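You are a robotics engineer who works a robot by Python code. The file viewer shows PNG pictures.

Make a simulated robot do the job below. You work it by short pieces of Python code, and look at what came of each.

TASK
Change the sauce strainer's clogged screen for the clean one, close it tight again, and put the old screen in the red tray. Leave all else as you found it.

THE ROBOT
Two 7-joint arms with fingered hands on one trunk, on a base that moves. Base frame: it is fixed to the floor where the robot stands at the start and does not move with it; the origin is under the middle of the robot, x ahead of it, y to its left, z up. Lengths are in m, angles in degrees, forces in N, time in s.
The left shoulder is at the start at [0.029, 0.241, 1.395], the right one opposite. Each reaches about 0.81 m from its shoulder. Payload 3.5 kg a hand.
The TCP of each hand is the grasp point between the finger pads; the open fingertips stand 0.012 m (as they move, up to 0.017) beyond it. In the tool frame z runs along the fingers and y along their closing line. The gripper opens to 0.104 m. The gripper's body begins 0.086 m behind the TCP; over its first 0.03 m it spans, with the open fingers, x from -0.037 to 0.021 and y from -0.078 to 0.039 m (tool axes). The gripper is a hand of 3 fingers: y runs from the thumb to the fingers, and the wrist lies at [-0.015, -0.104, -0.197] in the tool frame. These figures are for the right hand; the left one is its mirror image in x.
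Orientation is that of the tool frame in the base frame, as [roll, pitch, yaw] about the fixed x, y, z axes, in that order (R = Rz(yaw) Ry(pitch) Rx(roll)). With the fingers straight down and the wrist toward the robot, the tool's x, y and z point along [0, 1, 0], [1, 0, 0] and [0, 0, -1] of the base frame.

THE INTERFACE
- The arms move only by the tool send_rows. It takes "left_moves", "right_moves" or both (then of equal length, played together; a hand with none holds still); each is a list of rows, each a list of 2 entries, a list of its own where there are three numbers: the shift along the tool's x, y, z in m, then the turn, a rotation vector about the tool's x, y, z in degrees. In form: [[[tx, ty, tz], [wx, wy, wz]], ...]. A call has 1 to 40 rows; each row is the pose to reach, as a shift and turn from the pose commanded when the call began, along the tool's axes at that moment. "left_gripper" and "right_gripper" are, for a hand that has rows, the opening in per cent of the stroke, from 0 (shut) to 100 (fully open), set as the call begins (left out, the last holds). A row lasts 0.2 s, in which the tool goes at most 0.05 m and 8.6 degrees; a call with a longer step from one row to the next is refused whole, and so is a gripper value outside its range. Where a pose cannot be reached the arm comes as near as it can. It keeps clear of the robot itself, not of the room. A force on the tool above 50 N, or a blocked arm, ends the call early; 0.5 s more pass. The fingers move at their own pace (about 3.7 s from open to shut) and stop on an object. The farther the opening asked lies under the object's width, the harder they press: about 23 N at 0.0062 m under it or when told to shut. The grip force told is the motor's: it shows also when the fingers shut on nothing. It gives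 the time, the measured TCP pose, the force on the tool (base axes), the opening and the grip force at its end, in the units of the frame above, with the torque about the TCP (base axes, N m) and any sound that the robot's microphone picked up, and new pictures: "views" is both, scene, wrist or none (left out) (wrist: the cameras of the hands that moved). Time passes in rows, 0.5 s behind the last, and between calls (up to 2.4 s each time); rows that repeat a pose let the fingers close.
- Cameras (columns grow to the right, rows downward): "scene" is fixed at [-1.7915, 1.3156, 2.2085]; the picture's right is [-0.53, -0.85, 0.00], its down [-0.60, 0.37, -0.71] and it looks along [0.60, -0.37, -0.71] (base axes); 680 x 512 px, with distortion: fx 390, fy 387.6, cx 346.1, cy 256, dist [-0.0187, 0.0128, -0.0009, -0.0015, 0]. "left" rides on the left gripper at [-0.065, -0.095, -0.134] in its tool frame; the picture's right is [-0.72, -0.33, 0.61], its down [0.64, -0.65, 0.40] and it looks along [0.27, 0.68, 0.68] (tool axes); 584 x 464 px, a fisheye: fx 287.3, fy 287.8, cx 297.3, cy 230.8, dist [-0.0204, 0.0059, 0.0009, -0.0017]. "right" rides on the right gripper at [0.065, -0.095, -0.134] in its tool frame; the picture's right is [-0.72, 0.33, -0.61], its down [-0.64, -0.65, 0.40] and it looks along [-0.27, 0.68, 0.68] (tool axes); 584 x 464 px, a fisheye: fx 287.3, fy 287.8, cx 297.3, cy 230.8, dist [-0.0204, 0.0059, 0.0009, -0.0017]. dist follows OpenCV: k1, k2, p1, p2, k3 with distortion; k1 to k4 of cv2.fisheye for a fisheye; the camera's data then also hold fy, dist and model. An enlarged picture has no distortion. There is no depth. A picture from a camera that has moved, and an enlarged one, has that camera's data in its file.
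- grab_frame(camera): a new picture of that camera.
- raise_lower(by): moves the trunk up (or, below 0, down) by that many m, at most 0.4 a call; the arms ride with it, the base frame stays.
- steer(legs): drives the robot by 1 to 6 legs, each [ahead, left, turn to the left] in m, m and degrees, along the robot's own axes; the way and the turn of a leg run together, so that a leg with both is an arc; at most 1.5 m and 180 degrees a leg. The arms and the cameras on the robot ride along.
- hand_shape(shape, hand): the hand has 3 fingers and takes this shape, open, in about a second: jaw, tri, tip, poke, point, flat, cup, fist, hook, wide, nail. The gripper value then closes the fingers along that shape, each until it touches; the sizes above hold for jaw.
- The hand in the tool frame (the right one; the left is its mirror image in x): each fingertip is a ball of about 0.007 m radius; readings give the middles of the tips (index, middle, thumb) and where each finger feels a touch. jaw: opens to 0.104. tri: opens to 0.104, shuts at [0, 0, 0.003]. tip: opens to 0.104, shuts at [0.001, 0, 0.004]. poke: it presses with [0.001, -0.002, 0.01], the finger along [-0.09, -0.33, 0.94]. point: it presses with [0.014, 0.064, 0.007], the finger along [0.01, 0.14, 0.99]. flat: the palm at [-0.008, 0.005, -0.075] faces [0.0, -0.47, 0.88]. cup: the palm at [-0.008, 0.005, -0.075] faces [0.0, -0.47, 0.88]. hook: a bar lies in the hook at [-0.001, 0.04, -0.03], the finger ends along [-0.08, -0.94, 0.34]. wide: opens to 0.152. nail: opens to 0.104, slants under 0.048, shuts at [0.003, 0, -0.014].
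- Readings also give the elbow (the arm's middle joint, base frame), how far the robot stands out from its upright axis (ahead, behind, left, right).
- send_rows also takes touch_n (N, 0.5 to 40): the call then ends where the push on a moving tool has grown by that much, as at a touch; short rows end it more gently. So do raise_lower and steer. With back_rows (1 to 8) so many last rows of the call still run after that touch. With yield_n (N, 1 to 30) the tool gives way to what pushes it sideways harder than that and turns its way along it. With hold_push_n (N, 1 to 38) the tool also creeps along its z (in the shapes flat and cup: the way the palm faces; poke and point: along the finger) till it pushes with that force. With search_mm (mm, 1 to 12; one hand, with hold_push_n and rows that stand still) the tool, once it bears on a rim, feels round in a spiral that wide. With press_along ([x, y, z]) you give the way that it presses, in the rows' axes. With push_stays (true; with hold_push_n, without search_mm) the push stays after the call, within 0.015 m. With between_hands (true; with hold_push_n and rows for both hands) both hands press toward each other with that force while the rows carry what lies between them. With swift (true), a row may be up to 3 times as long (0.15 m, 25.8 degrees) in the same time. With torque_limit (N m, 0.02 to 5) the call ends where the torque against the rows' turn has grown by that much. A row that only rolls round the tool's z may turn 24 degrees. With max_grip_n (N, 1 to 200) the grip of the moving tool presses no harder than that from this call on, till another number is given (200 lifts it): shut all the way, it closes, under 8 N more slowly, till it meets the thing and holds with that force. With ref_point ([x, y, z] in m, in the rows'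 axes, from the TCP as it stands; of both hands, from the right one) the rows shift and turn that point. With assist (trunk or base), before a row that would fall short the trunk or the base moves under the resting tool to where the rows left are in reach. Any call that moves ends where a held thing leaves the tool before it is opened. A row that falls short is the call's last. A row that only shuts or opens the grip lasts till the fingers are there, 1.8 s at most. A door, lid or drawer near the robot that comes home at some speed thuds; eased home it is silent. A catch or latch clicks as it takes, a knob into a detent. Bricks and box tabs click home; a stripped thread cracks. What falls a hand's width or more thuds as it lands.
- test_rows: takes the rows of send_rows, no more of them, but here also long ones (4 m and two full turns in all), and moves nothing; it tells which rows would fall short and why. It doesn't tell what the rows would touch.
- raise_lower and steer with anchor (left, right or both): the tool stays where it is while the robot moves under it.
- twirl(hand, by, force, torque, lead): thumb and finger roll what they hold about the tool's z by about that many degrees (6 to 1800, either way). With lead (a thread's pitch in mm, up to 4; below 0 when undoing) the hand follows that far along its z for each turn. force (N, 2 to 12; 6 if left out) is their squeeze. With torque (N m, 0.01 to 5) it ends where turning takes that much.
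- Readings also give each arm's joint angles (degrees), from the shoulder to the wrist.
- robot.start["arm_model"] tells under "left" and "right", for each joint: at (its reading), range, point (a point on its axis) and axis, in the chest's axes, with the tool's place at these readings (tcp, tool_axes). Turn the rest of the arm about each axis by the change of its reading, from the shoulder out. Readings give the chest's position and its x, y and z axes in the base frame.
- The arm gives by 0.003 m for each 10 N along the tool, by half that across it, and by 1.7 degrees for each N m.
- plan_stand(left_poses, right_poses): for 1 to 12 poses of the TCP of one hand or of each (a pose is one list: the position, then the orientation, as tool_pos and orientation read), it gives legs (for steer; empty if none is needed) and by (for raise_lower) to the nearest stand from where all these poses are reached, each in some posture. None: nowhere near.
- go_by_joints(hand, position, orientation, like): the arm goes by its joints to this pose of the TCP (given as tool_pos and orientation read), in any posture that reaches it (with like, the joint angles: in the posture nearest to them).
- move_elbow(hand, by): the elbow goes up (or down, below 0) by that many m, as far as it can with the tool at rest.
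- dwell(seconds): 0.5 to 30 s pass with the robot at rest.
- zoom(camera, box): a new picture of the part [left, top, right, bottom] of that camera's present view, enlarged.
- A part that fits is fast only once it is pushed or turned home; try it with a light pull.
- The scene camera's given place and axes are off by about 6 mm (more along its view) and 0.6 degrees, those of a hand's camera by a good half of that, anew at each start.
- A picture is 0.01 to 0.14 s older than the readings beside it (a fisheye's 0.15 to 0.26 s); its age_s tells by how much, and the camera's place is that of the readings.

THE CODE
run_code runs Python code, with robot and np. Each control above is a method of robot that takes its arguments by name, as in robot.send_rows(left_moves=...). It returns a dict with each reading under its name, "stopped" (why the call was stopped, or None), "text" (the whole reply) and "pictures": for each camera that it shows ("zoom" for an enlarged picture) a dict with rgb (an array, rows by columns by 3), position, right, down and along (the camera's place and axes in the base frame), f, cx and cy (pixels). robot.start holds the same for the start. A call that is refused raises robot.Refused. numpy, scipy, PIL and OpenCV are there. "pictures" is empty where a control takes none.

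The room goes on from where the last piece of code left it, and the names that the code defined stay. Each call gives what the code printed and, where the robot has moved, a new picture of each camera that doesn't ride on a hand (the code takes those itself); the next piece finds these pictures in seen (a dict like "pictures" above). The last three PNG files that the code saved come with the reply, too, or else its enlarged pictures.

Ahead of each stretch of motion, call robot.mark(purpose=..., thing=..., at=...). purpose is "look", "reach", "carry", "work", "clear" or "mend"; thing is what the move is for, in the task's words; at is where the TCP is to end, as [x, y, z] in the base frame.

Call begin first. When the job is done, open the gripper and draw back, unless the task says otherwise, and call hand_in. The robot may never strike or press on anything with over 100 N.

Request:
begin()

```text
The code runs in /workdir/runs/start0.
t: 0.0
left_tool_pos: [0.4442, 0.164, 1.1639]
left_orientation: [180.0, 0.0, 90.0]
left_contact_force: [-0.1, 0.9, -0.6]
left_moment: [-0.01, 0.0, -0.01]
left_finger_gap: 0.104
left_grip_force: 0.1
left_shape: jaw
left_fingertips: [[-0.0058, 0.0583, 0.0025], [0.0103, 0.0593, 0.0043], [0.0004, -0.0593, 0.0015]]
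left_joint angles: [29.2, 8.1, -18.3, 125.4, 5.1, -114.0, 21.5]
left_elbow: [0.1957, 0.272, 1.1425]
right_tool_pos: [0.5109, -0.2555, 1.1001]
right_orientation: [180.0, 0.0, 90.1]
right_contact_force: [-0.6, -0.4, 0.7]
right_moment: [0.01, -0.02, 0.01]
right_finger_gap: 0.1036
right_grip_force: 0.1
right_shape: jaw
right_fingertips: [[0.0056, 0.0578, 0.0032], [-0.0112, 0.0589, 0.004], [-0.0013, -0.0585, 0.0017]]
right_joint angles: [27.4, 21.4, -12.1, 107.5, 18.0, -91.3, 17.2]
right_elbow: [0.1788, -0.3463, 1.1529]
trunk travel left (down, up): [-0.489, 0.265]
robot x, y, heading: [0.0011, 0.0012, -0.2]
stands out: [0.586, 0.24, 0.333, 0.411]
chest position: [0.01, 0.0005, 1.3938]
chest axes: [[0.9997, 0.0, -0.0257], [0.0, 1.0, 0.0], [0.0257, 0.0, 0.9997]]
at 0 s; pictures: scene
```

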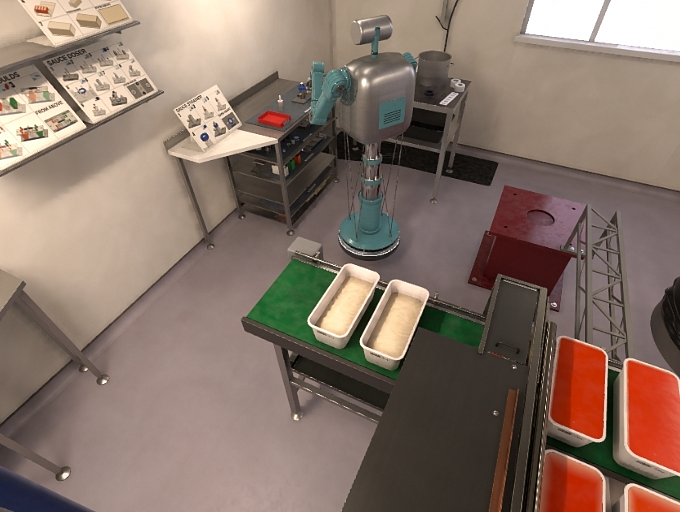

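```python
from PIL import Image
def save(p,name):
    Image.fromarray(p['rgb']).save(name)
r=robot.zoom(camera='scene',box=[170,80,250,155]); save(r['pictures']['zoom'],'a.png')
r=robot.zoom(camera='scene',box=[240,65,340,140]); save(r['pictures']['zoom'],'b.png')
print(robot.start.keys()); print(robot.start['arm_model'])
print(r['text'])
```

```text
dict_keys(['stopped', 'text', 't', 'left_tool_pos', 'left_orientation', 'left_contact_force', 'left_moment', 'left_finger_gap', 'left_grip_force', 'left_shape', 'left_fingertips', 'left_joint angles', 'left_elbow', 'right_tool_pos', 'right_orientation', 'right_contact_force', 'right_moment', 'right_finger_gap', 'right_grip_force', 'right_shape', 'right_fingertips', 'right_joint angles', 'right_elbow', 'trunk travel left (down, up)', 'robot x, y, heading', 'stands out', 'chest position', 'chest axes', 'pictures', 'arm_model'])
{'left': {'at': [29.22, 8.06, -18.3, 125.4, 5.07, -113.98, 21.49], 'range': [[-66.0, 170.0], [-23.0, 147.0], [-147.0, 147.0], [2.0, 144.0], [-164.0, 164.0], [-115.0, 115.0], [-172.0, 172.0]], 'point': [[0.02, 0.1735, 0.0], [0.02, 0.2405, 0.0], [0.0637, 0.2532, -0.0782], [0.1902, 0.2739, -0.2484], [0.2525, 0.2422, -0.1861], [0.3306, 0.1788, -0.0257], [0.3648, 0.1788, -0.0688]], 'axis': [[0.0, -1.0, 0.0], [0.8727, 0.0, 0.4882], [-0.4834, -0.1402, 0.8641], [-0.209, -0.94, -0.2695], [-0.4129, 0.3347, -0.8471], [-0.2866, -0.9305, -0.2279], [-0.6221, -0.0001, 0.7829]], 'slides': [False, False, False, False, False, False, False], 'tcp': [0.4401, 0.1637, -0.2202], 'tool_axes': [[-0.0001, 1.0, 0.0001], [0.9997, 0.0001, 0.0257], [0.0257, 0.0001, -0.9997]]}, 'right': {'at': [27.38, 21.39, -12.12, 107.47, 18.03, -91.33, 17.19], 'range': [[-66.0, 170.0], [-23.0, 147.0], [-147.0, 147.0], [2.0, 144.0], [-164.0, 164.0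], [-115.0, 115.0], [-172.0, 172.0]], 'point': [[0.02, -0.1735, 0.0], [0.02, -0.2405, 0.0], [0.0587, -0.2735, -0.0748], [0.1751, -0.3449, -0.2384], [0.2599, -0.3269, -0.2032], [0.3987, -0.2708, -0.0873], [0.433, -0.2708, -0.1304]], 'axis': [[0.0, -1.0, 0.0], [-0.888, 0.0, -0.4599], [0.4282, -0.3647, -0.8268], [0.0224, -0.9104, 0.4132], [0.7332, 0.2959, 0.6123], [0.2316, -0.9552, 0.1843], [0.6222, -0.0002, -0.7829]], 'slides': [False, False, False, False, False, False, False], 'tcp': [0.5082, -0.2558, -0.2818], 'tool_axes': [[-0.0003, 1.0, -0.0005], [0.9997, 0.0004, 0.0257], [0.0257, -0.0005, -0.9997]]}}
6.76 times; it has an f, cx and cy of its own
at 0 s; pictures: a.png, b.png
```

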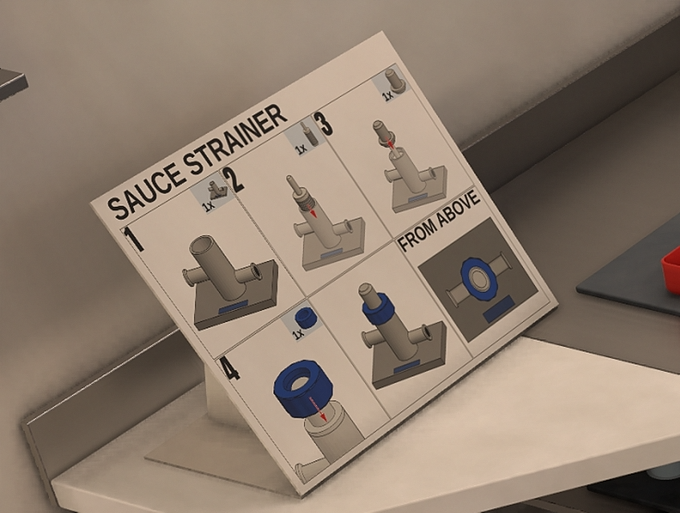

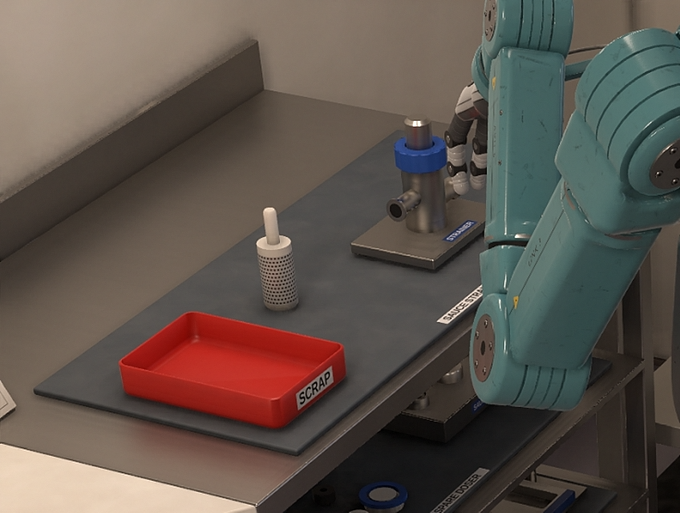

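```python
for c in ['left','right']:
    r=robot.grab_frame(camera=c); p=r['pictures'][c]; save(p,c+'.png'); print({k:v for k,v in p.items() if k!='rgb'})
```

```text
{'position': array([0.3472, 0.0991, 1.2986]), 'right': array([-0.3274, -0.7185, -0.6137]), 'down': array([-0.6534,  0.6413, -0.4022]), 'along': array([ 0.6825,  0.2693, -0.6795]), 'f': 287.3, 'cx': 297.3, 'cy': 230.8, 'fy': 287.8, 'dist': array([-0.0204,  0.0059,  0.0009, -0.0017]), 'model': 'fisheye', 'age_s': 0.241}
{'position': array([ 0.4149, -0.1915,  1.2351]), 'right': array([ 0.3256, -0.7191,  0.6139]), 'down': array([-0.6523, -0.6409, -0.4047]), 'along': array([ 0.6845, -0.2685, -0.6777]), 'f': 287.3, 'cx': 297.3, 'cy': 230.8, 'fy': 287.8, 'dist': array([-0.0204,  0.0059,  0.0009, -0.0017]), 'model': 'fisheye', 'age_s': 0.187}
at 0 s; pictures: left.png, right.png
```

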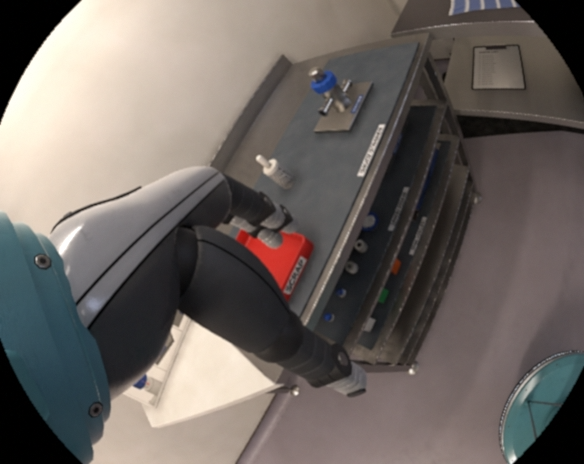

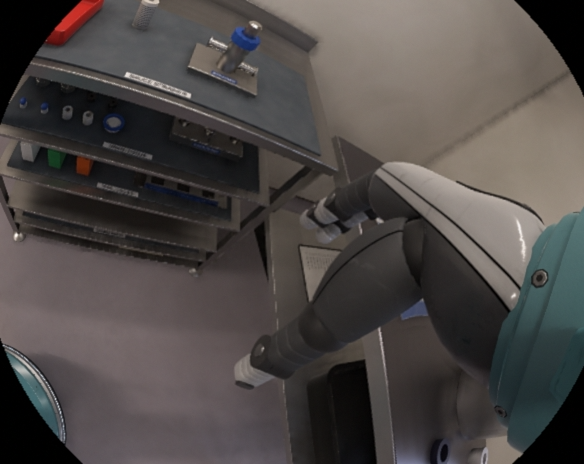

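```python
def zoom(cam,box,name):
    r=robot.zoom(camera=cam,box=box); p=r['pictures']['zoom']; save(p,name); return p
zoom('scene',[180,95,220,130],'a.png')
zoom('scene',[200,85,235,120],'b.png')
zoom('scene',[195,115,240,155],'c.png')
```

```text
at 0 s; pictures: a.png, b.png, c.png
```

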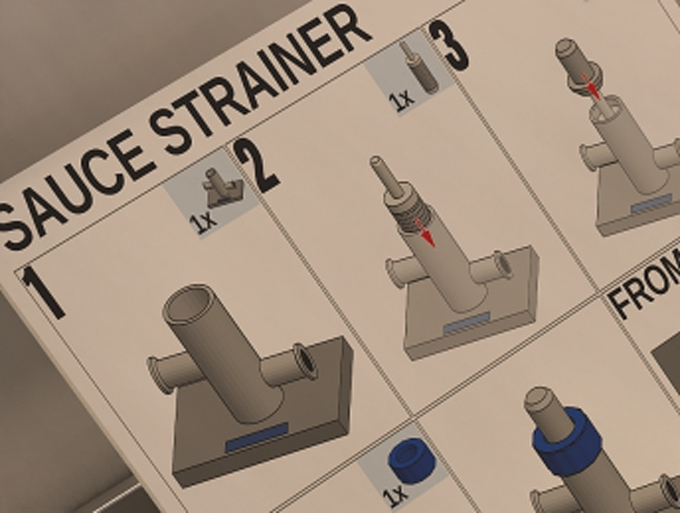

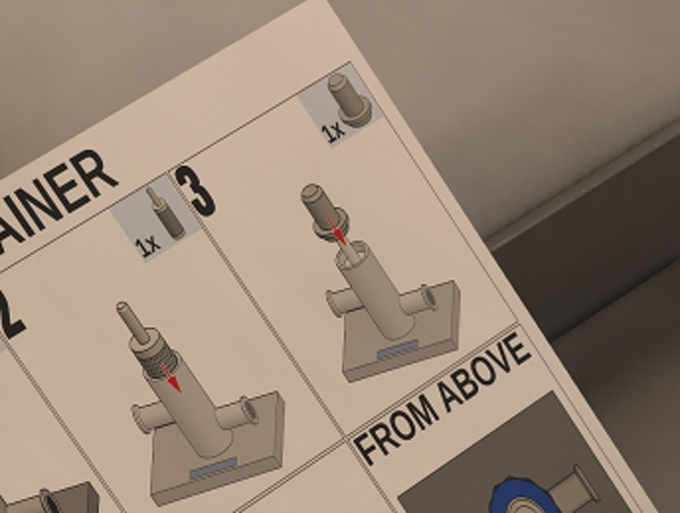

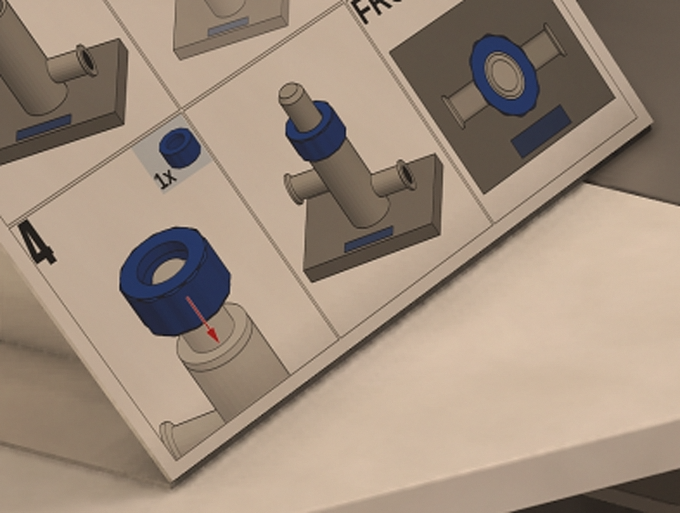

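```python
zs=zoom('scene',[286,77,318,109],'a.png')
zl=zoom('left',[295,55,385,145],'b.png')
zr=zoom('right',[180,10,280,110],'c.png')
for p in (zs,zl,zr): print({k:v for k,v in p.items() if k!='rgb'}, p['rgb'].shape)
```

```text
{'position': array([-1.7915,  1.3156,  2.2085]), 'right': array([-0.5288, -0.8487,  0.    ]), 'down': array([-0.5993,  0.3734, -0.7081]), 'along': array([ 0.601 , -0.3745, -0.7061]), 'f': 6107.4, 'cx': 1030.2, 'cy': 2829.0, 'age_s': 0.095} (513, 680, 3)
{'position': array([0.3472, 0.0991, 1.2986]), 'right': array([-0.3274, -0.7185, -0.6137]), 'down': array([-0.6534,  0.6413, -0.4022]), 'along': array([ 0.6825,  0.2693, -0.6795]), 'f': 1364.5, 'cx': 47.0, 'cy': 1004.0, 'age_s': 0.241} (584, 584, 3)
{'position': array([ 0.4149, -0.1915,  1.2351]), 'right': array([ 0.3256, -0.7191,  0.6139]), 'down': array([-0.6523, -0.6409, -0.4047]), 'along': array([ 0.6845, -0.2685, -0.6777]), 'f': 943.4, 'cx': 590.1, 'cy': 1007.0, 'age_s': 0.187} (584, 584, 3)
at 0 s; pictures: a.png, b.png, c.png
```

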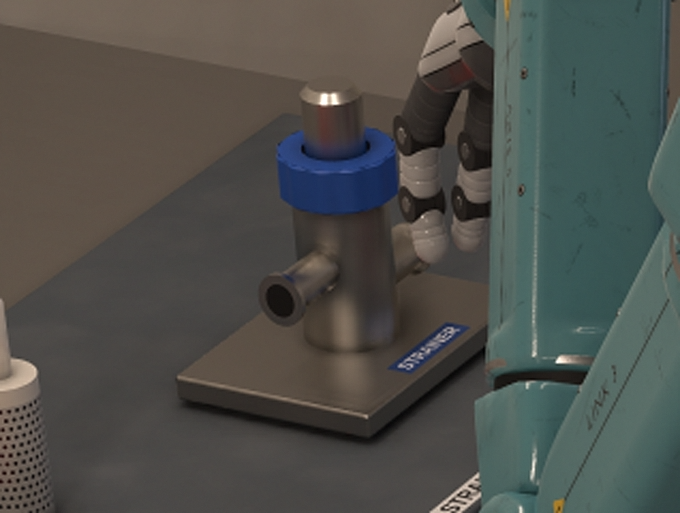

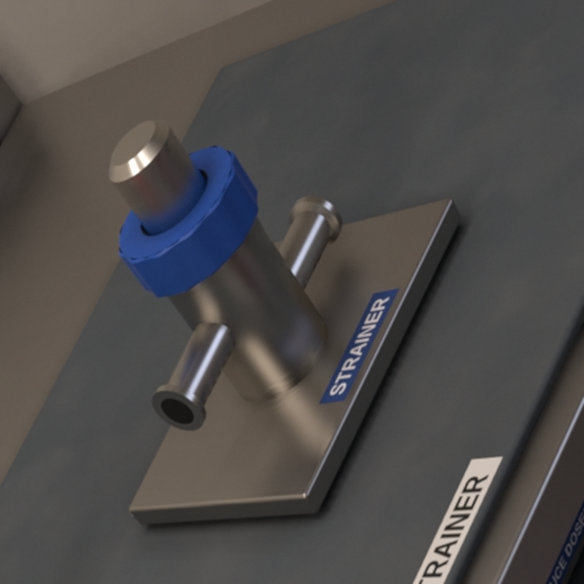

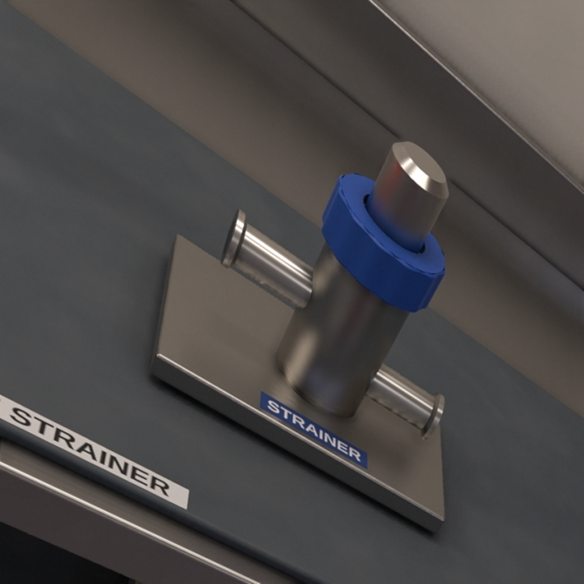

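```python
import cv2
from scipy.spatial.transform import Rotation as Rot
np.set_printoptions(precision=4,suppress=True)
def ray(p,uv):
    u,v=uv
    if p.get('model')=='fisheye':
        K=np.array([[p['f'],0,p['cx']],[0,p['fy'],p['cy']],[0,0,1]])
        x,y=cv2.fisheye.undistortPoints(np.array([[[u,v]]],float),K,np.array(p['dist'],float)).ravel()
    elif 'dist' in p:
        K=np.array([[p['f'],0,p['cx']],[0,p['fy'],p['cy']],[0,0,1]])
        x,y=cv2.undistortPoints(np.array([[[u,v]]],float),K,np.array(p['dist'],float)).ravel()
    else:
        x=(u-p['cx'])/p['f']; y=(v-p['cy'])/p['f']
    d=np.array(p['right'])*x+np.array(p['down'])*y+np.array(p['along'])
    return np.array(p['position'],float),d/np.linalg.norm(d)
def tri(*obs):
    A=np.zeros((3,3));b=np.zeros(3);rs=[]
    for o in obs:
        p,uv=o[:2]; w=o[2] if len(o)>2 else 1
        c,d=ray(p,uv);M=np.eye(3)-np.outer(d,d);A+=w*M;b+=w*M@c;rs.append((c,M))
    X=np.linalg.solve(A,b)
    return X,[round(float(np.linalg.norm(M@(X-c))),4) for c,M in rs]
def onz(p,uv,z):
    c,d=ray(p,uv); return c+d*(z-c[2])/d[2]
def proj(p,X):
    X=np.atleast_2d(X)-np.array(p['position'])
    Q=np.stack([X@np.array(p['right']),X@np.array(p['down']),X@np.array(p['along'])],1)
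    if p.get('model')=='fisheye':
        K=np.array([[p['f'],0,p['cx']],[0,p['fy'],p['cy']],[0,0,1]])
        return cv2.fisheye.projectPoints(Q[None].astype(float),np.zeros(3),np.zeros(3),K,np.array(p['dist'],float))[0][0]
    if 'dist' in p:
        K=np.array([[p['f'],0,p['cx']],[0,p['fy'],p['cy']],[0,0,1]])
        return cv2.projectPoints(Q.astype(float),np.zeros(3),np.zeros(3),K,np.array(p['dist'],float))[0][:,0]
    return np.stack([Q[:,0]/Q[:,2]*p['f']+p['cx'],Q[:,1]/Q[:,2]*p['f']+p['cy']],1)
print('cap',tri((zs,(331,88),.1),(zl,(135,145)),(zr,(420,164))), tri((zl,(135,145)),(zr,(420,164))))
print('FL',tri((zs,(369,417),.1),(zl,(309,498)),(zr,(157,357))),tri((zl,(309,498)),(zr,(157,357))))
print('BL',tri((zs,(178,377),.1),(zl,(131,510)),(zr,(178,235))),tri((zl,(131,510)),(zr,(178,235))))
print('FR',tri((zl,(452,200)),(zr,(443,521))))
ss=zoom('scene',[254,92,298,132],'a.png')
sl=zoom('left',[245,140,310,205],'b.png')
sr=zoom('right',[110,0,180,50],'c.png')
```

```text
cap (array([ 0.9439, -0.001 ,  1.045 ]), [0.0208, 0.0051, 0.0031]) (array([ 0.9415, -0.0014,  1.0449]), [0.0041, 0.0041])
FL (array([0.8554, 0.0361, 0.9248]), [0.0204, 0.0067, 0.0048]) (array([0.8561, 0.0362, 0.9231]), [0.0057, 0.0057])
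BL (array([0.9488, 0.0938, 0.9243]), [0.0197, 0.007, 0.0051]) (array([0.9489, 0.0938, 0.9231]), [0.0061, 0.0061])
FR (array([ 0.9385, -0.0967,  0.9241]), [0.0052, 0.0052])
at 0 s; pictures: a.png, b.png, c.png
```

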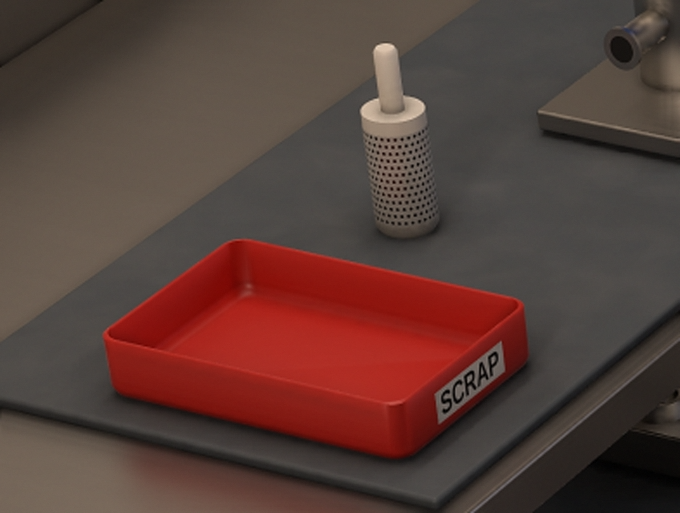

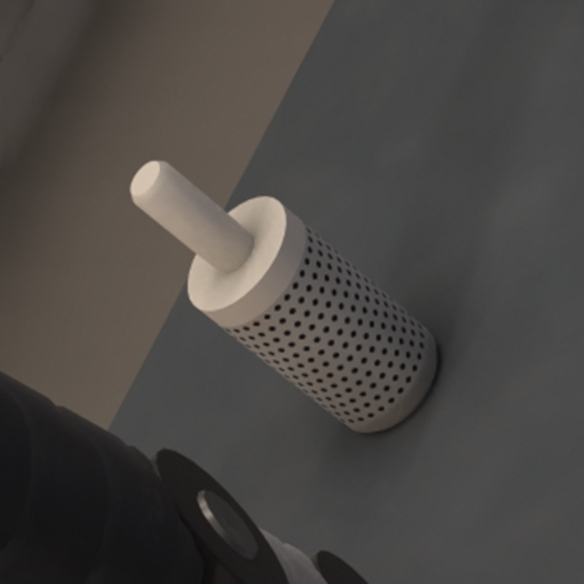

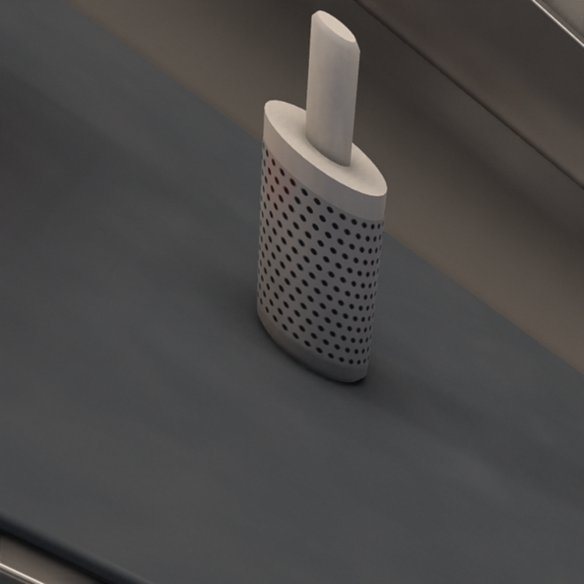

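```python
print('stem top',tri((ss,(385,47),.1),(sl,(146,178)),(sr,(336,26))), tri((sl,(146,178)),(sr,(336,26))))
print('screen top',tri((ss,(393,109),.1),(sl,(237,254)),(sr,(326,148))), tri((sl,(237,254)),(sr,(326,148))))
S0=robot.grab_frame(camera='scene')['pictures']['scene']
L0=robot.grab_frame(camera='left')['pictures']['left']
R0=robot.grab_frame(camera='right')['pictures']['right']
a=zoom('scene',[220,40,480,270],'a.png')
b=zoom('left',[220,20,480,330],'b.png')
c=zoom('right',[100,0,400,250],'c.png')
```

```text
stem top (array([0.8822, 0.2175, 1.0152]), [0.0176, 0.006, 0.0042]) (array([0.8817, 0.2174, 1.0144]), [0.0051, 0.0051])
screen top (array([0.8811, 0.2174, 0.9794]), [0.0177, 0.0062, 0.0045]) (array([0.8811, 0.2175, 0.9784]), [0.0053, 0.0053])
at 0 s; pictures: a.png, b.png, c.png
```

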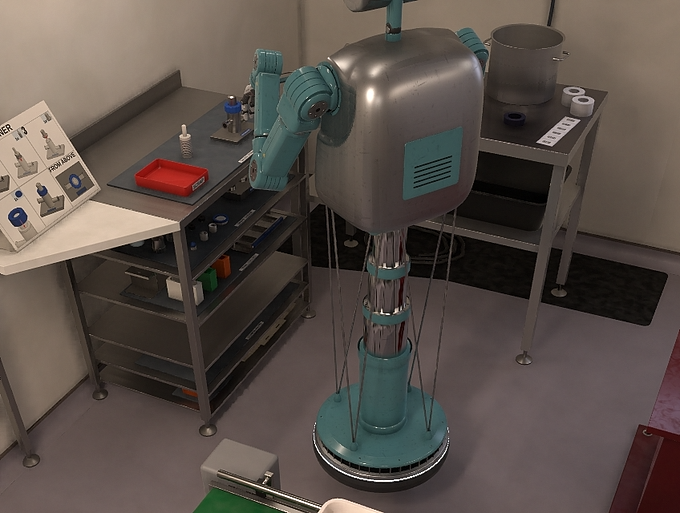

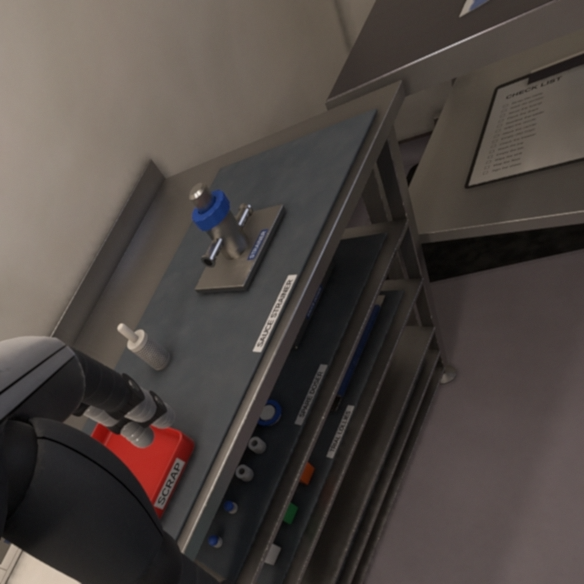

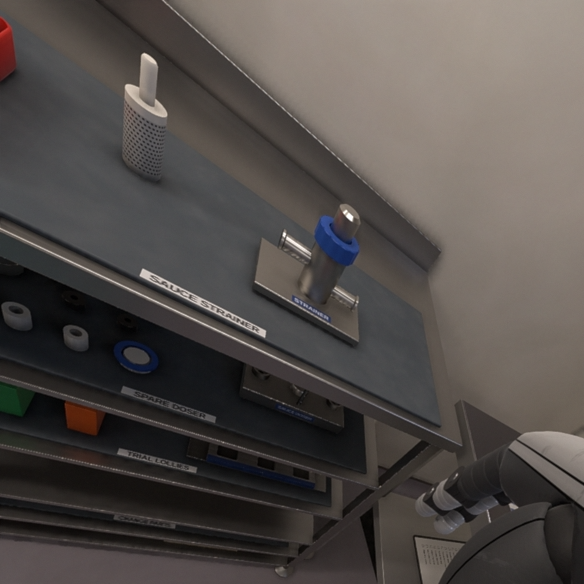

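```python
print('mat FR',tri((b,(377,111)),(c,(441,427))))
print('bench FR',tri((b,(403,82)),(c,(461,446))))
print('mat BR',tri((b,(222,156)),(c,(421,313))))
print('label', tri((b,(297,275)),(c,(265,336))),tri((b,(261,352)),(c,(140,276))))
print('foot', tri((b,(447,376)),(c,(283,572))))
for n,uv in dict(matFL=(436,500),trayFL=(402,405),trayFR=(526,303),trayBR=(236,238),trayBL=(102,333),scr=(393,109)).items():
    print(n,onz(ss,uv,0.908),onz(ss,uv,0.943),onz(ss,uv,0.979))
for n,uv in dict(tFR=(194,443),tBR=(92,430),tFL=(160,515)).items(): print(n,onz(b,uv,0.908),onz(b,uv,0.943))
for n,uv in dict(c1=(567,155),c2=(606,93),foot=(523,358),foot2=(208,430),foot3=(308,314)).items(): print(n,onz(a,uv,0.9),onz(a,uv,0.0))
print('other table',onz(b,(327,102),0.9),onz(b,(584,0),0.9))
print(onz(sl,(392,378),0.908))
```

```text
mat FR (array([ 0.9662, -0.2902,  0.9064]), [0.0061, 0.0061])
bench FR (array([ 0.976 , -0.3442,  0.9033]), [0.0056, 0.0056])
mat BR (array([ 1.2002, -0.1222,  0.9336]), [0.0016, 0.0016])
label (array([ 0.8025, -0.0243,  0.9122]), [0.0063, 0.0063]) (array([0.7364, 0.0852, 0.9092]), [0.0057, 0.0057])
foot (array([ 0.9973, -0.3185, -0.0135]), [0.0089, 0.0089])
matFL [0.6032 0.3381 0.908 ] [0.5388 0.3644 0.943 ] [0.4725 0.3915 0.979 ]
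trayFL [0.7159 0.3057 0.908 ] [0.6484 0.3329 0.943 ] [0.579  0.3608 0.979 ]
trayFR [0.7948 0.189  0.908 ] [0.7252 0.2193 0.943 ] [0.6536 0.2505 0.979 ]
trayBR [0.9645 0.2977 0.908 ] [0.8903 0.3251 0.943 ] [0.814  0.3533 0.979 ]
trayBL [0.8899 0.4148 0.908 ] [0.8177 0.439  0.943 ] [0.7435 0.464  0.979 ]
scr [1.0817 0.14   0.908 ] [1.0043 0.1716 0.943 ] [0.9248 0.2041 0.979 ]
tFR [0.6824 0.2368 0.908 ] [0.6524 0.2244 0.943 ]
tBR [0.8716 0.4047 0.908 ] [0.8246 0.3773 0.943 ]
tFL [0.6232 0.3304 0.908 ] [0.5985 0.3097 0.943 ]
c1 [ 0.2534 -0.9282  0.9   ] [ 1.6599 -2.4715  0.    ]
c2 [ 0.5886 -1.4461  0.9   ] [ 2.2257 -3.3457  0.    ]
foot [-0.5596 -0.0231  0.9   ] [ 0.2877 -0.9439  0.    ]
foot2 [-0.3867  0.7708  0.9   ] [0.5795 0.396  0.    ]
foot3 [-0.1061  0.3361  0.9   ] [ 1.0531 -0.3377  0.    ]
other table [ 1.1023 -0.2967  0.9   ] [ 0.819 -0.456  0.9  ]
[0.8748 0.2166 0.908 ]
at 0 s; pictures: none, as the robot has not moved
```

```python
from PIL import ImageDraw
def circle(c,r,n=60):
    t=np.linspace(0,2*np.pi,n+1); return np.stack([c[0]+r*np.cos(t),c[1]+r*np.sin(t),np.full(n+1,c[2])],1)
def overlay(p,curves,name,scale=2):
    im=Image.fromarray(p['rgb']).resize((p['rgb'].shape[1]*scale,p['rgb'].shape[0]*scale),Image.LANCZOS); d=ImageDraw.Draw(im)
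    for cv in curves:
        uv=(proj(p,cv)+0.5)*scale
        d.line([tuple(x) for x in uv],fill=(0,255,0),width=1)
    im.save(name)
for p,uv,nm in ((zl,(135,145),'a.png'),(zr,(420,164),'b.png')):
    cc,d=ray(p,uv); X=np.array([0.9415,-0.0014,1.0449]); X=cc+d*((X-cc)@d); print(X)
    cs=[circle(X+[0,0,dz],r) for dz,r in ((0,0.012),(-0.003,0.015),(-0.031,0.029),(-0.031,0.017),(-0.052,0.029),(-0.121,0.0225))]
    overlay(p,cs,nm)
cc,d=ray(sl,(146,178)); X=np.array([0.8817,0.2174,1.0144]); X=cc+d*((X-cc)@d); print(X)
overlay(sl,[circle(X+[0,0,dz],r) for dz,r in ((0,0.005),(-0.002,0.0065),(-0.036,0.0065),(-0.036,0.017),(-0.105,0.017))],'c.png')
```

```text
[ 0.94   -0.0008  1.0412]
[ 0.943  -0.0019  1.0486]
[0.8792 0.2179 1.01  ]
at 0 s; pictures: a.png, b.png, c.png
```

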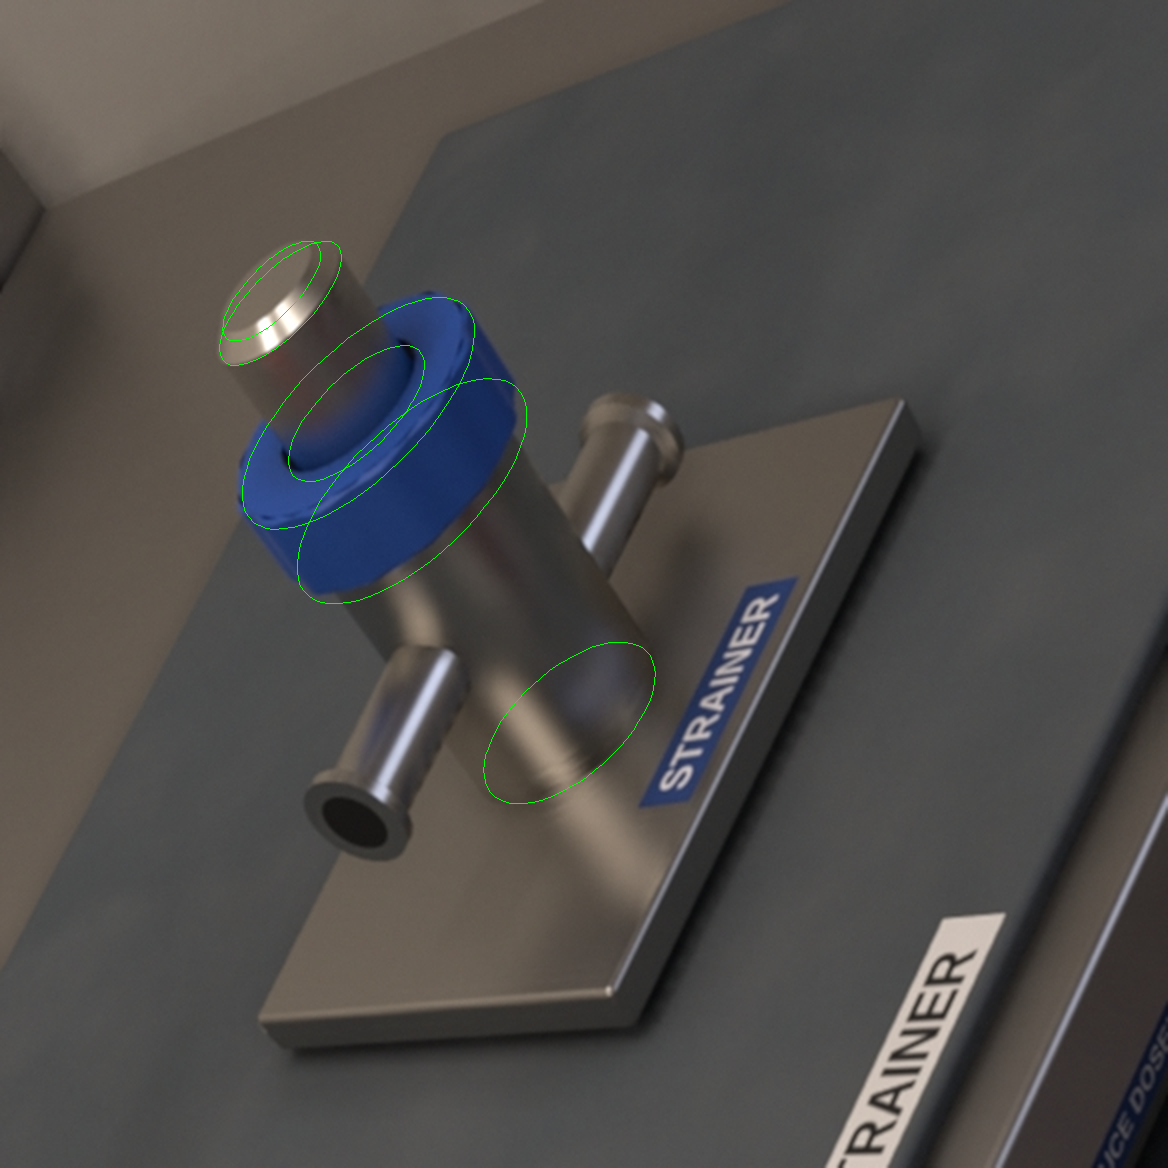

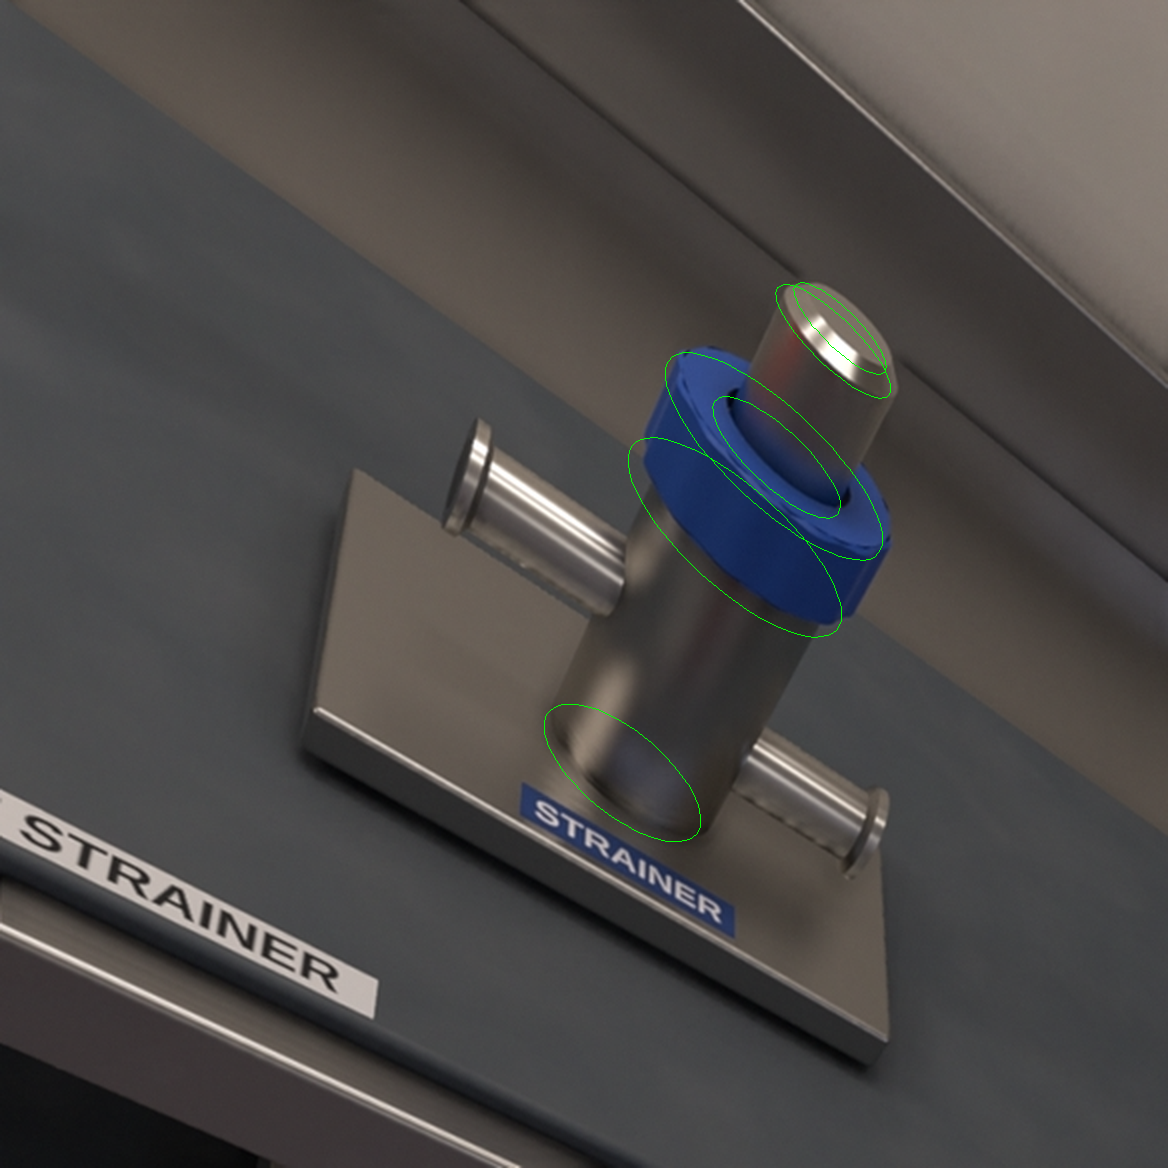

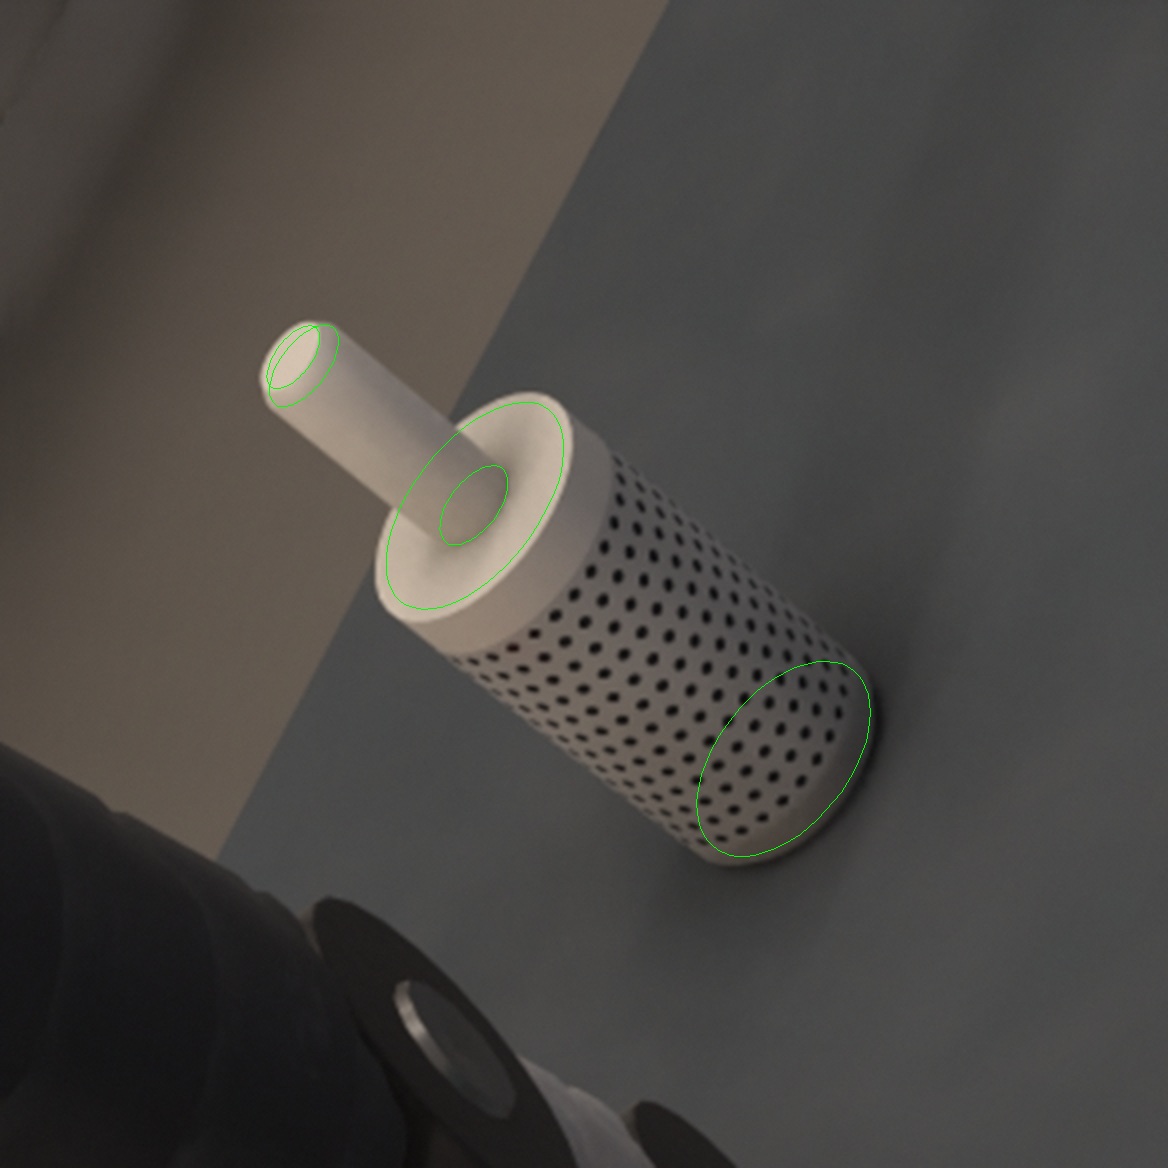

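```python
from scipy.optimize import least_squares
AM=robot.start['arm_model']
def fk(h,q):
    m=AM[h]; R=np.eye(3); t=np.zeros(3); pts=[]
    for i in range(7):
        p=np.array(m['point'][i]); a=np.array(m['axis'][i]); a/=np.linalg.norm(a)
        pts.append(R@p+t)
        Ri=Rot.from_rotvec(a*np.radians(q[i]-m['at'][i])).as_matrix()
        t=R@(p-Ri@p)+t; R=R@Ri
    return R@np.array(m['tcp'])+t, R@np.array(m['tool_axes']).T, pts
def Rdown(yaw): return Rot.from_euler('xyz',[180,0,90+yaw],degrees=True).as_matrix()
def ik(h,p,R,q0):
    rg=np.array(AM[h]['range'])
    def f(q):
        pp,RR,_=fk(h,q)
        return np.r_[(pp-p)*100,Rot.from_matrix(RR@R.T).as_rotvec()*20,(q-q0)*0.0005]
    s=least_squares(f,np.clip(q0,rg[:,0]+2.1,rg[:,1]-2.1),bounds=(rg[:,0]+2,rg[:,1]-2),max_nfev=40)
    return s.x,np.linalg.norm(s.fun[:6])
import time
t0=time.time()
for x in (0.42,0.50):
  for y in (-0.05,-0.15):
    for dz in (-0.39,-0.30):
        out=[]
        q00,e=ik('right',np.array([x,y,dz]),Rdown(30),np.array(AM['right']['at']))
        for s in (1,-1):
            q=q00;yaw=30
            while abs(yaw)<200:
                q2,e=ik('right',np.array([x,y,dz]),Rdown(yaw+s*15),q)
                if e>0.1: break
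                q=q2;yaw+=s*15
            out.append((yaw,q.round()))
        print(x,y,dz,out)
print(time.time()-t0)
```

```text
0.42 -0.05 -0.39 [(210, array([  65.,  -15.,  -77.,   24.,   69., -112., -170.])), (-60, array([  18.,  -21.,  -30.,   83.,  -47., -107.,   81.]))]
0.42 -0.05 -0.3 [(210, array([  81.,   -5.,  -98.,   46.,  103., -113., -156.])), (-45, array([  20.,  -21.,  -32.,  100.,  -47., -113.,   57.]))]
0.42 -0.15 -0.39 [(210, array([  66.,    9.,  -84.,   54.,   80., -113., -163.])), (-75, array([  15.,  -19.,  -17.,   91.,  -53., -108.,   78.]))]
0.42 -0.15 -0.3 [(210, array([  82.,   14.,  -96.,   66.,  101., -113., -155.])), (-60, array([  18.,  -19.,  -19.,  107.,  -54., -113.,   54.]))]
0.5 -0.05 -0.39 [(105, array([ 53.,   1., -34.,  41.,  64., -86., -87.])), (-75, array([  45.,  -21.,  -32.,   45.,  -26., -105.,  106.]))]
0.5 -0.05 -0.3 [(120, array([  64.,    0.,  -37.,   40.,   70., -100.,  -92.])), (-60, array([  40.,  -21.,  -28.,   70.,  -37., -113.,   79.]))]
0.5 -0.15 -0.39 [(120, array([  60.,    6.,  -34.,   26.,   67.,  -96., -112.])), (-105, array([  48.,  -21.,   -3.,   41.,  -44., -109.,  116.]))]
0.5 -0.15 -0.3 [(135, array([  68.,    6.,  -36.,   31.,   68., -111., -116.])), (-75, array([  37.,  -20.,  -11.,   78.,  -50., -113.,   74.]))]
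5.63438868522644
at 0 s; pictures: none, as the robot has not moved
```

```python
HD=31.5
U=np.array([np.cos(np.radians(HD)),np.sin(np.radians(HD)),0]); V=np.array([-U[1],U[0],0]); Z=np.array([0,0,1.])
goal=0.325*U-0.353*V
st=robot.start
x0,y0,h0=st['robot x, y, heading']
th=np.radians(HD-h0); d=Rot.from_euler('z',-h0,degrees=True).apply(goal-[x0,y0,0])[:2]
Vm=np.array([[np.sin(th),-(1-np.cos(th))],[1-np.cos(th),np.sin(th)]])/th
al=np.linalg.solve(Vm,d); print(goal,al)
robot.mark(purpose='reach',thing="sauce strainer",at=[float(v) for v in (goal+0.51*U-0.255*V+1.10*Z)])
st=robot.steer(legs=[[float(al[0]),float(al[1]),float(HD-h0)]])
print(st['text'])
L1=robot.grab_frame(camera='left')['pictures']['left']; save(L1,'a.png')
R1=robot.grab_frame(camera='right')['pictures']['right']; save(R1,'b.png')
```

```text
[ 0.4616 -0.1312  0.    ] [ 0.4129 -0.2549]
t: 3.0
left_tool_pos: [0.747, 0.2402, 1.1644]
left_orientation: [180.0, 0.0, 121.6]
left_contact_force: [0.8, -0.3, -0.1]
left_moment: [-0.01, -0.01, -0.01]
left_finger_gap: 0.104
left_grip_force: 0.1
left_shape: jaw
left_fingertips: [[-0.0058, 0.0583, 0.0025], [0.0103, 0.0593, 0.0043], [0.0004, -0.0593, 0.0015]]
left_joint angles: [29.2, 8.1, -18.3, 125.4, 5.1, -114.0, 21.5]
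left_elbow: [0.4801, 0.2015, 1.1423]
right_tool_pos: [1.0265, -0.0816, 1.1009]
right_orientation: [-179.9, 0.0, 121.8]
right_contact_force: [-0.2, 0.0, 0.8]
right_moment: [0.05, -0.01, 0.0]
right_finger_gap: 0.1038
right_grip_force: 0.0
right_shape: jaw
right_fingertips: [[0.0056, 0.0578, 0.0032], [-0.0112, 0.0589, 0.004], [-0.0013, -0.0585, 0.0017]]
right_joint angles: [27.4, 21.4, -12.1, 107.5, 18.0, -91.3, 17.2]
right_elbow: [0.7921, -0.3328, 1.1538]
trunk travel left (down, up): [-0.489, 0.265]
robot x, y, heading: [0.4525, -0.1284, 31.7]
stands out: [0.585, 0.24, 0.333, 0.411]
chest position: [0.4646, -0.1277, 1.3944]
chest axes: [[0.8504, 0.5256, -0.0249], [-0.5257, 0.8506, -0.0002], [0.021, 0.0133, 0.9997]]
at 3 s; pictures: scene, a.png, b.png
```

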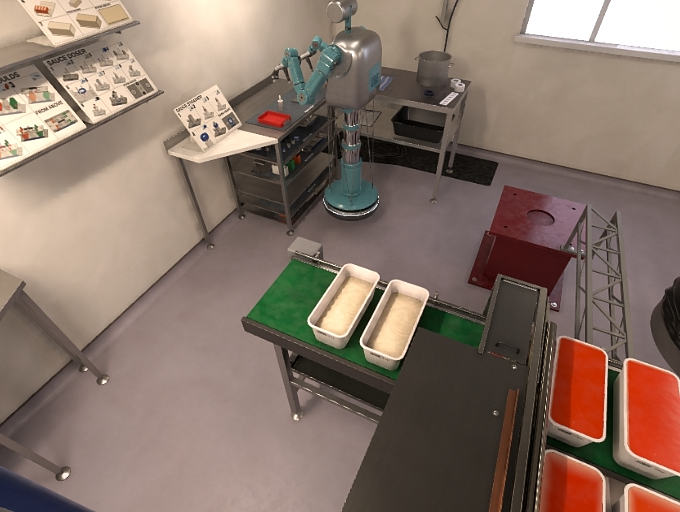

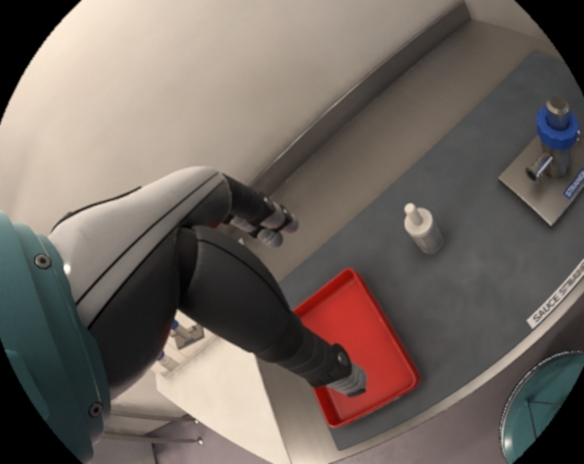

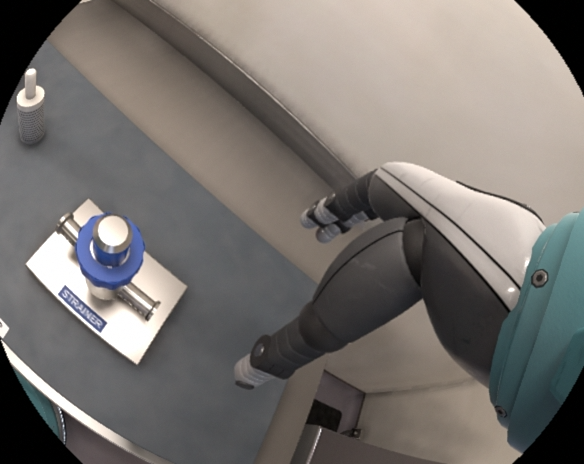

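```python
st0=robot.start; st1=st
zr1=zoom('right',[15,190,195,370],'a.png')
zl1=zoom('left',[454,90,584,230],'b.png')
sr1=zoom('right',[0,60,90,150],'c.png')
```

```text
at 3 s; pictures: a.png, b.png, c.png
```

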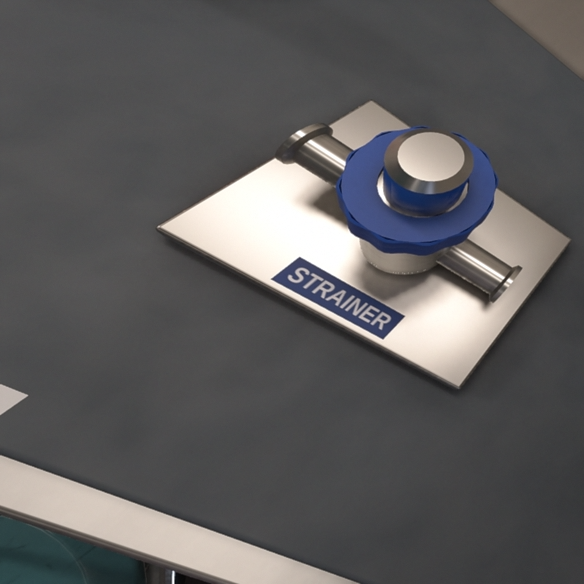

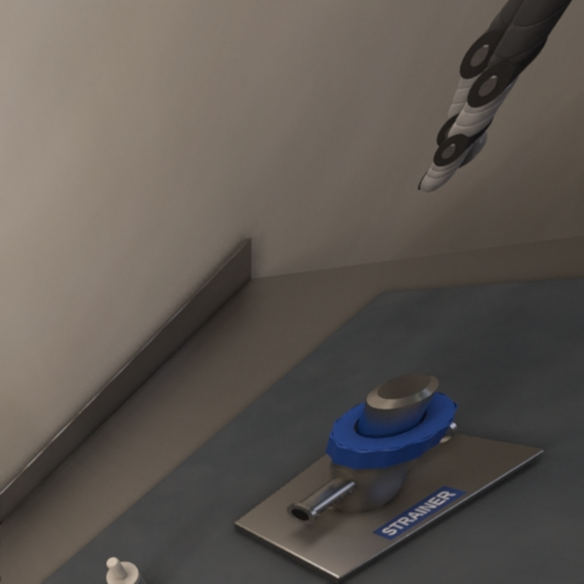

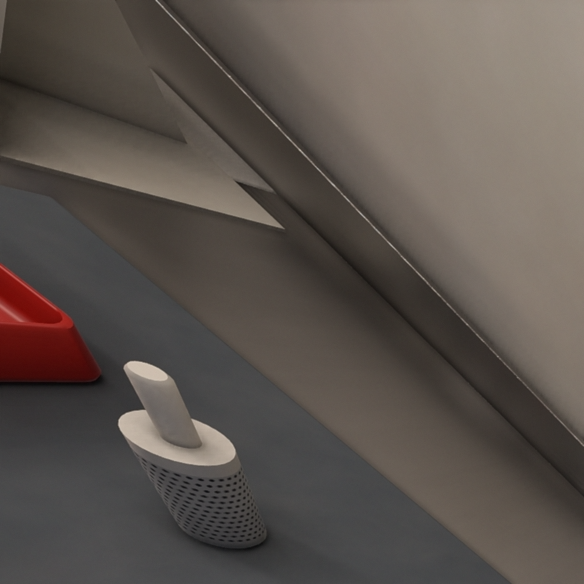

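```python
sl1=zoom('left',[385,190,460,265],'a.png')
tl1=zoom('left',[265,255,455,445],'b.png')
zoom('scene',[235,20,385,140],'c.png');
```

```text
at 3 s; pictures: a.png, b.png, c.png
```

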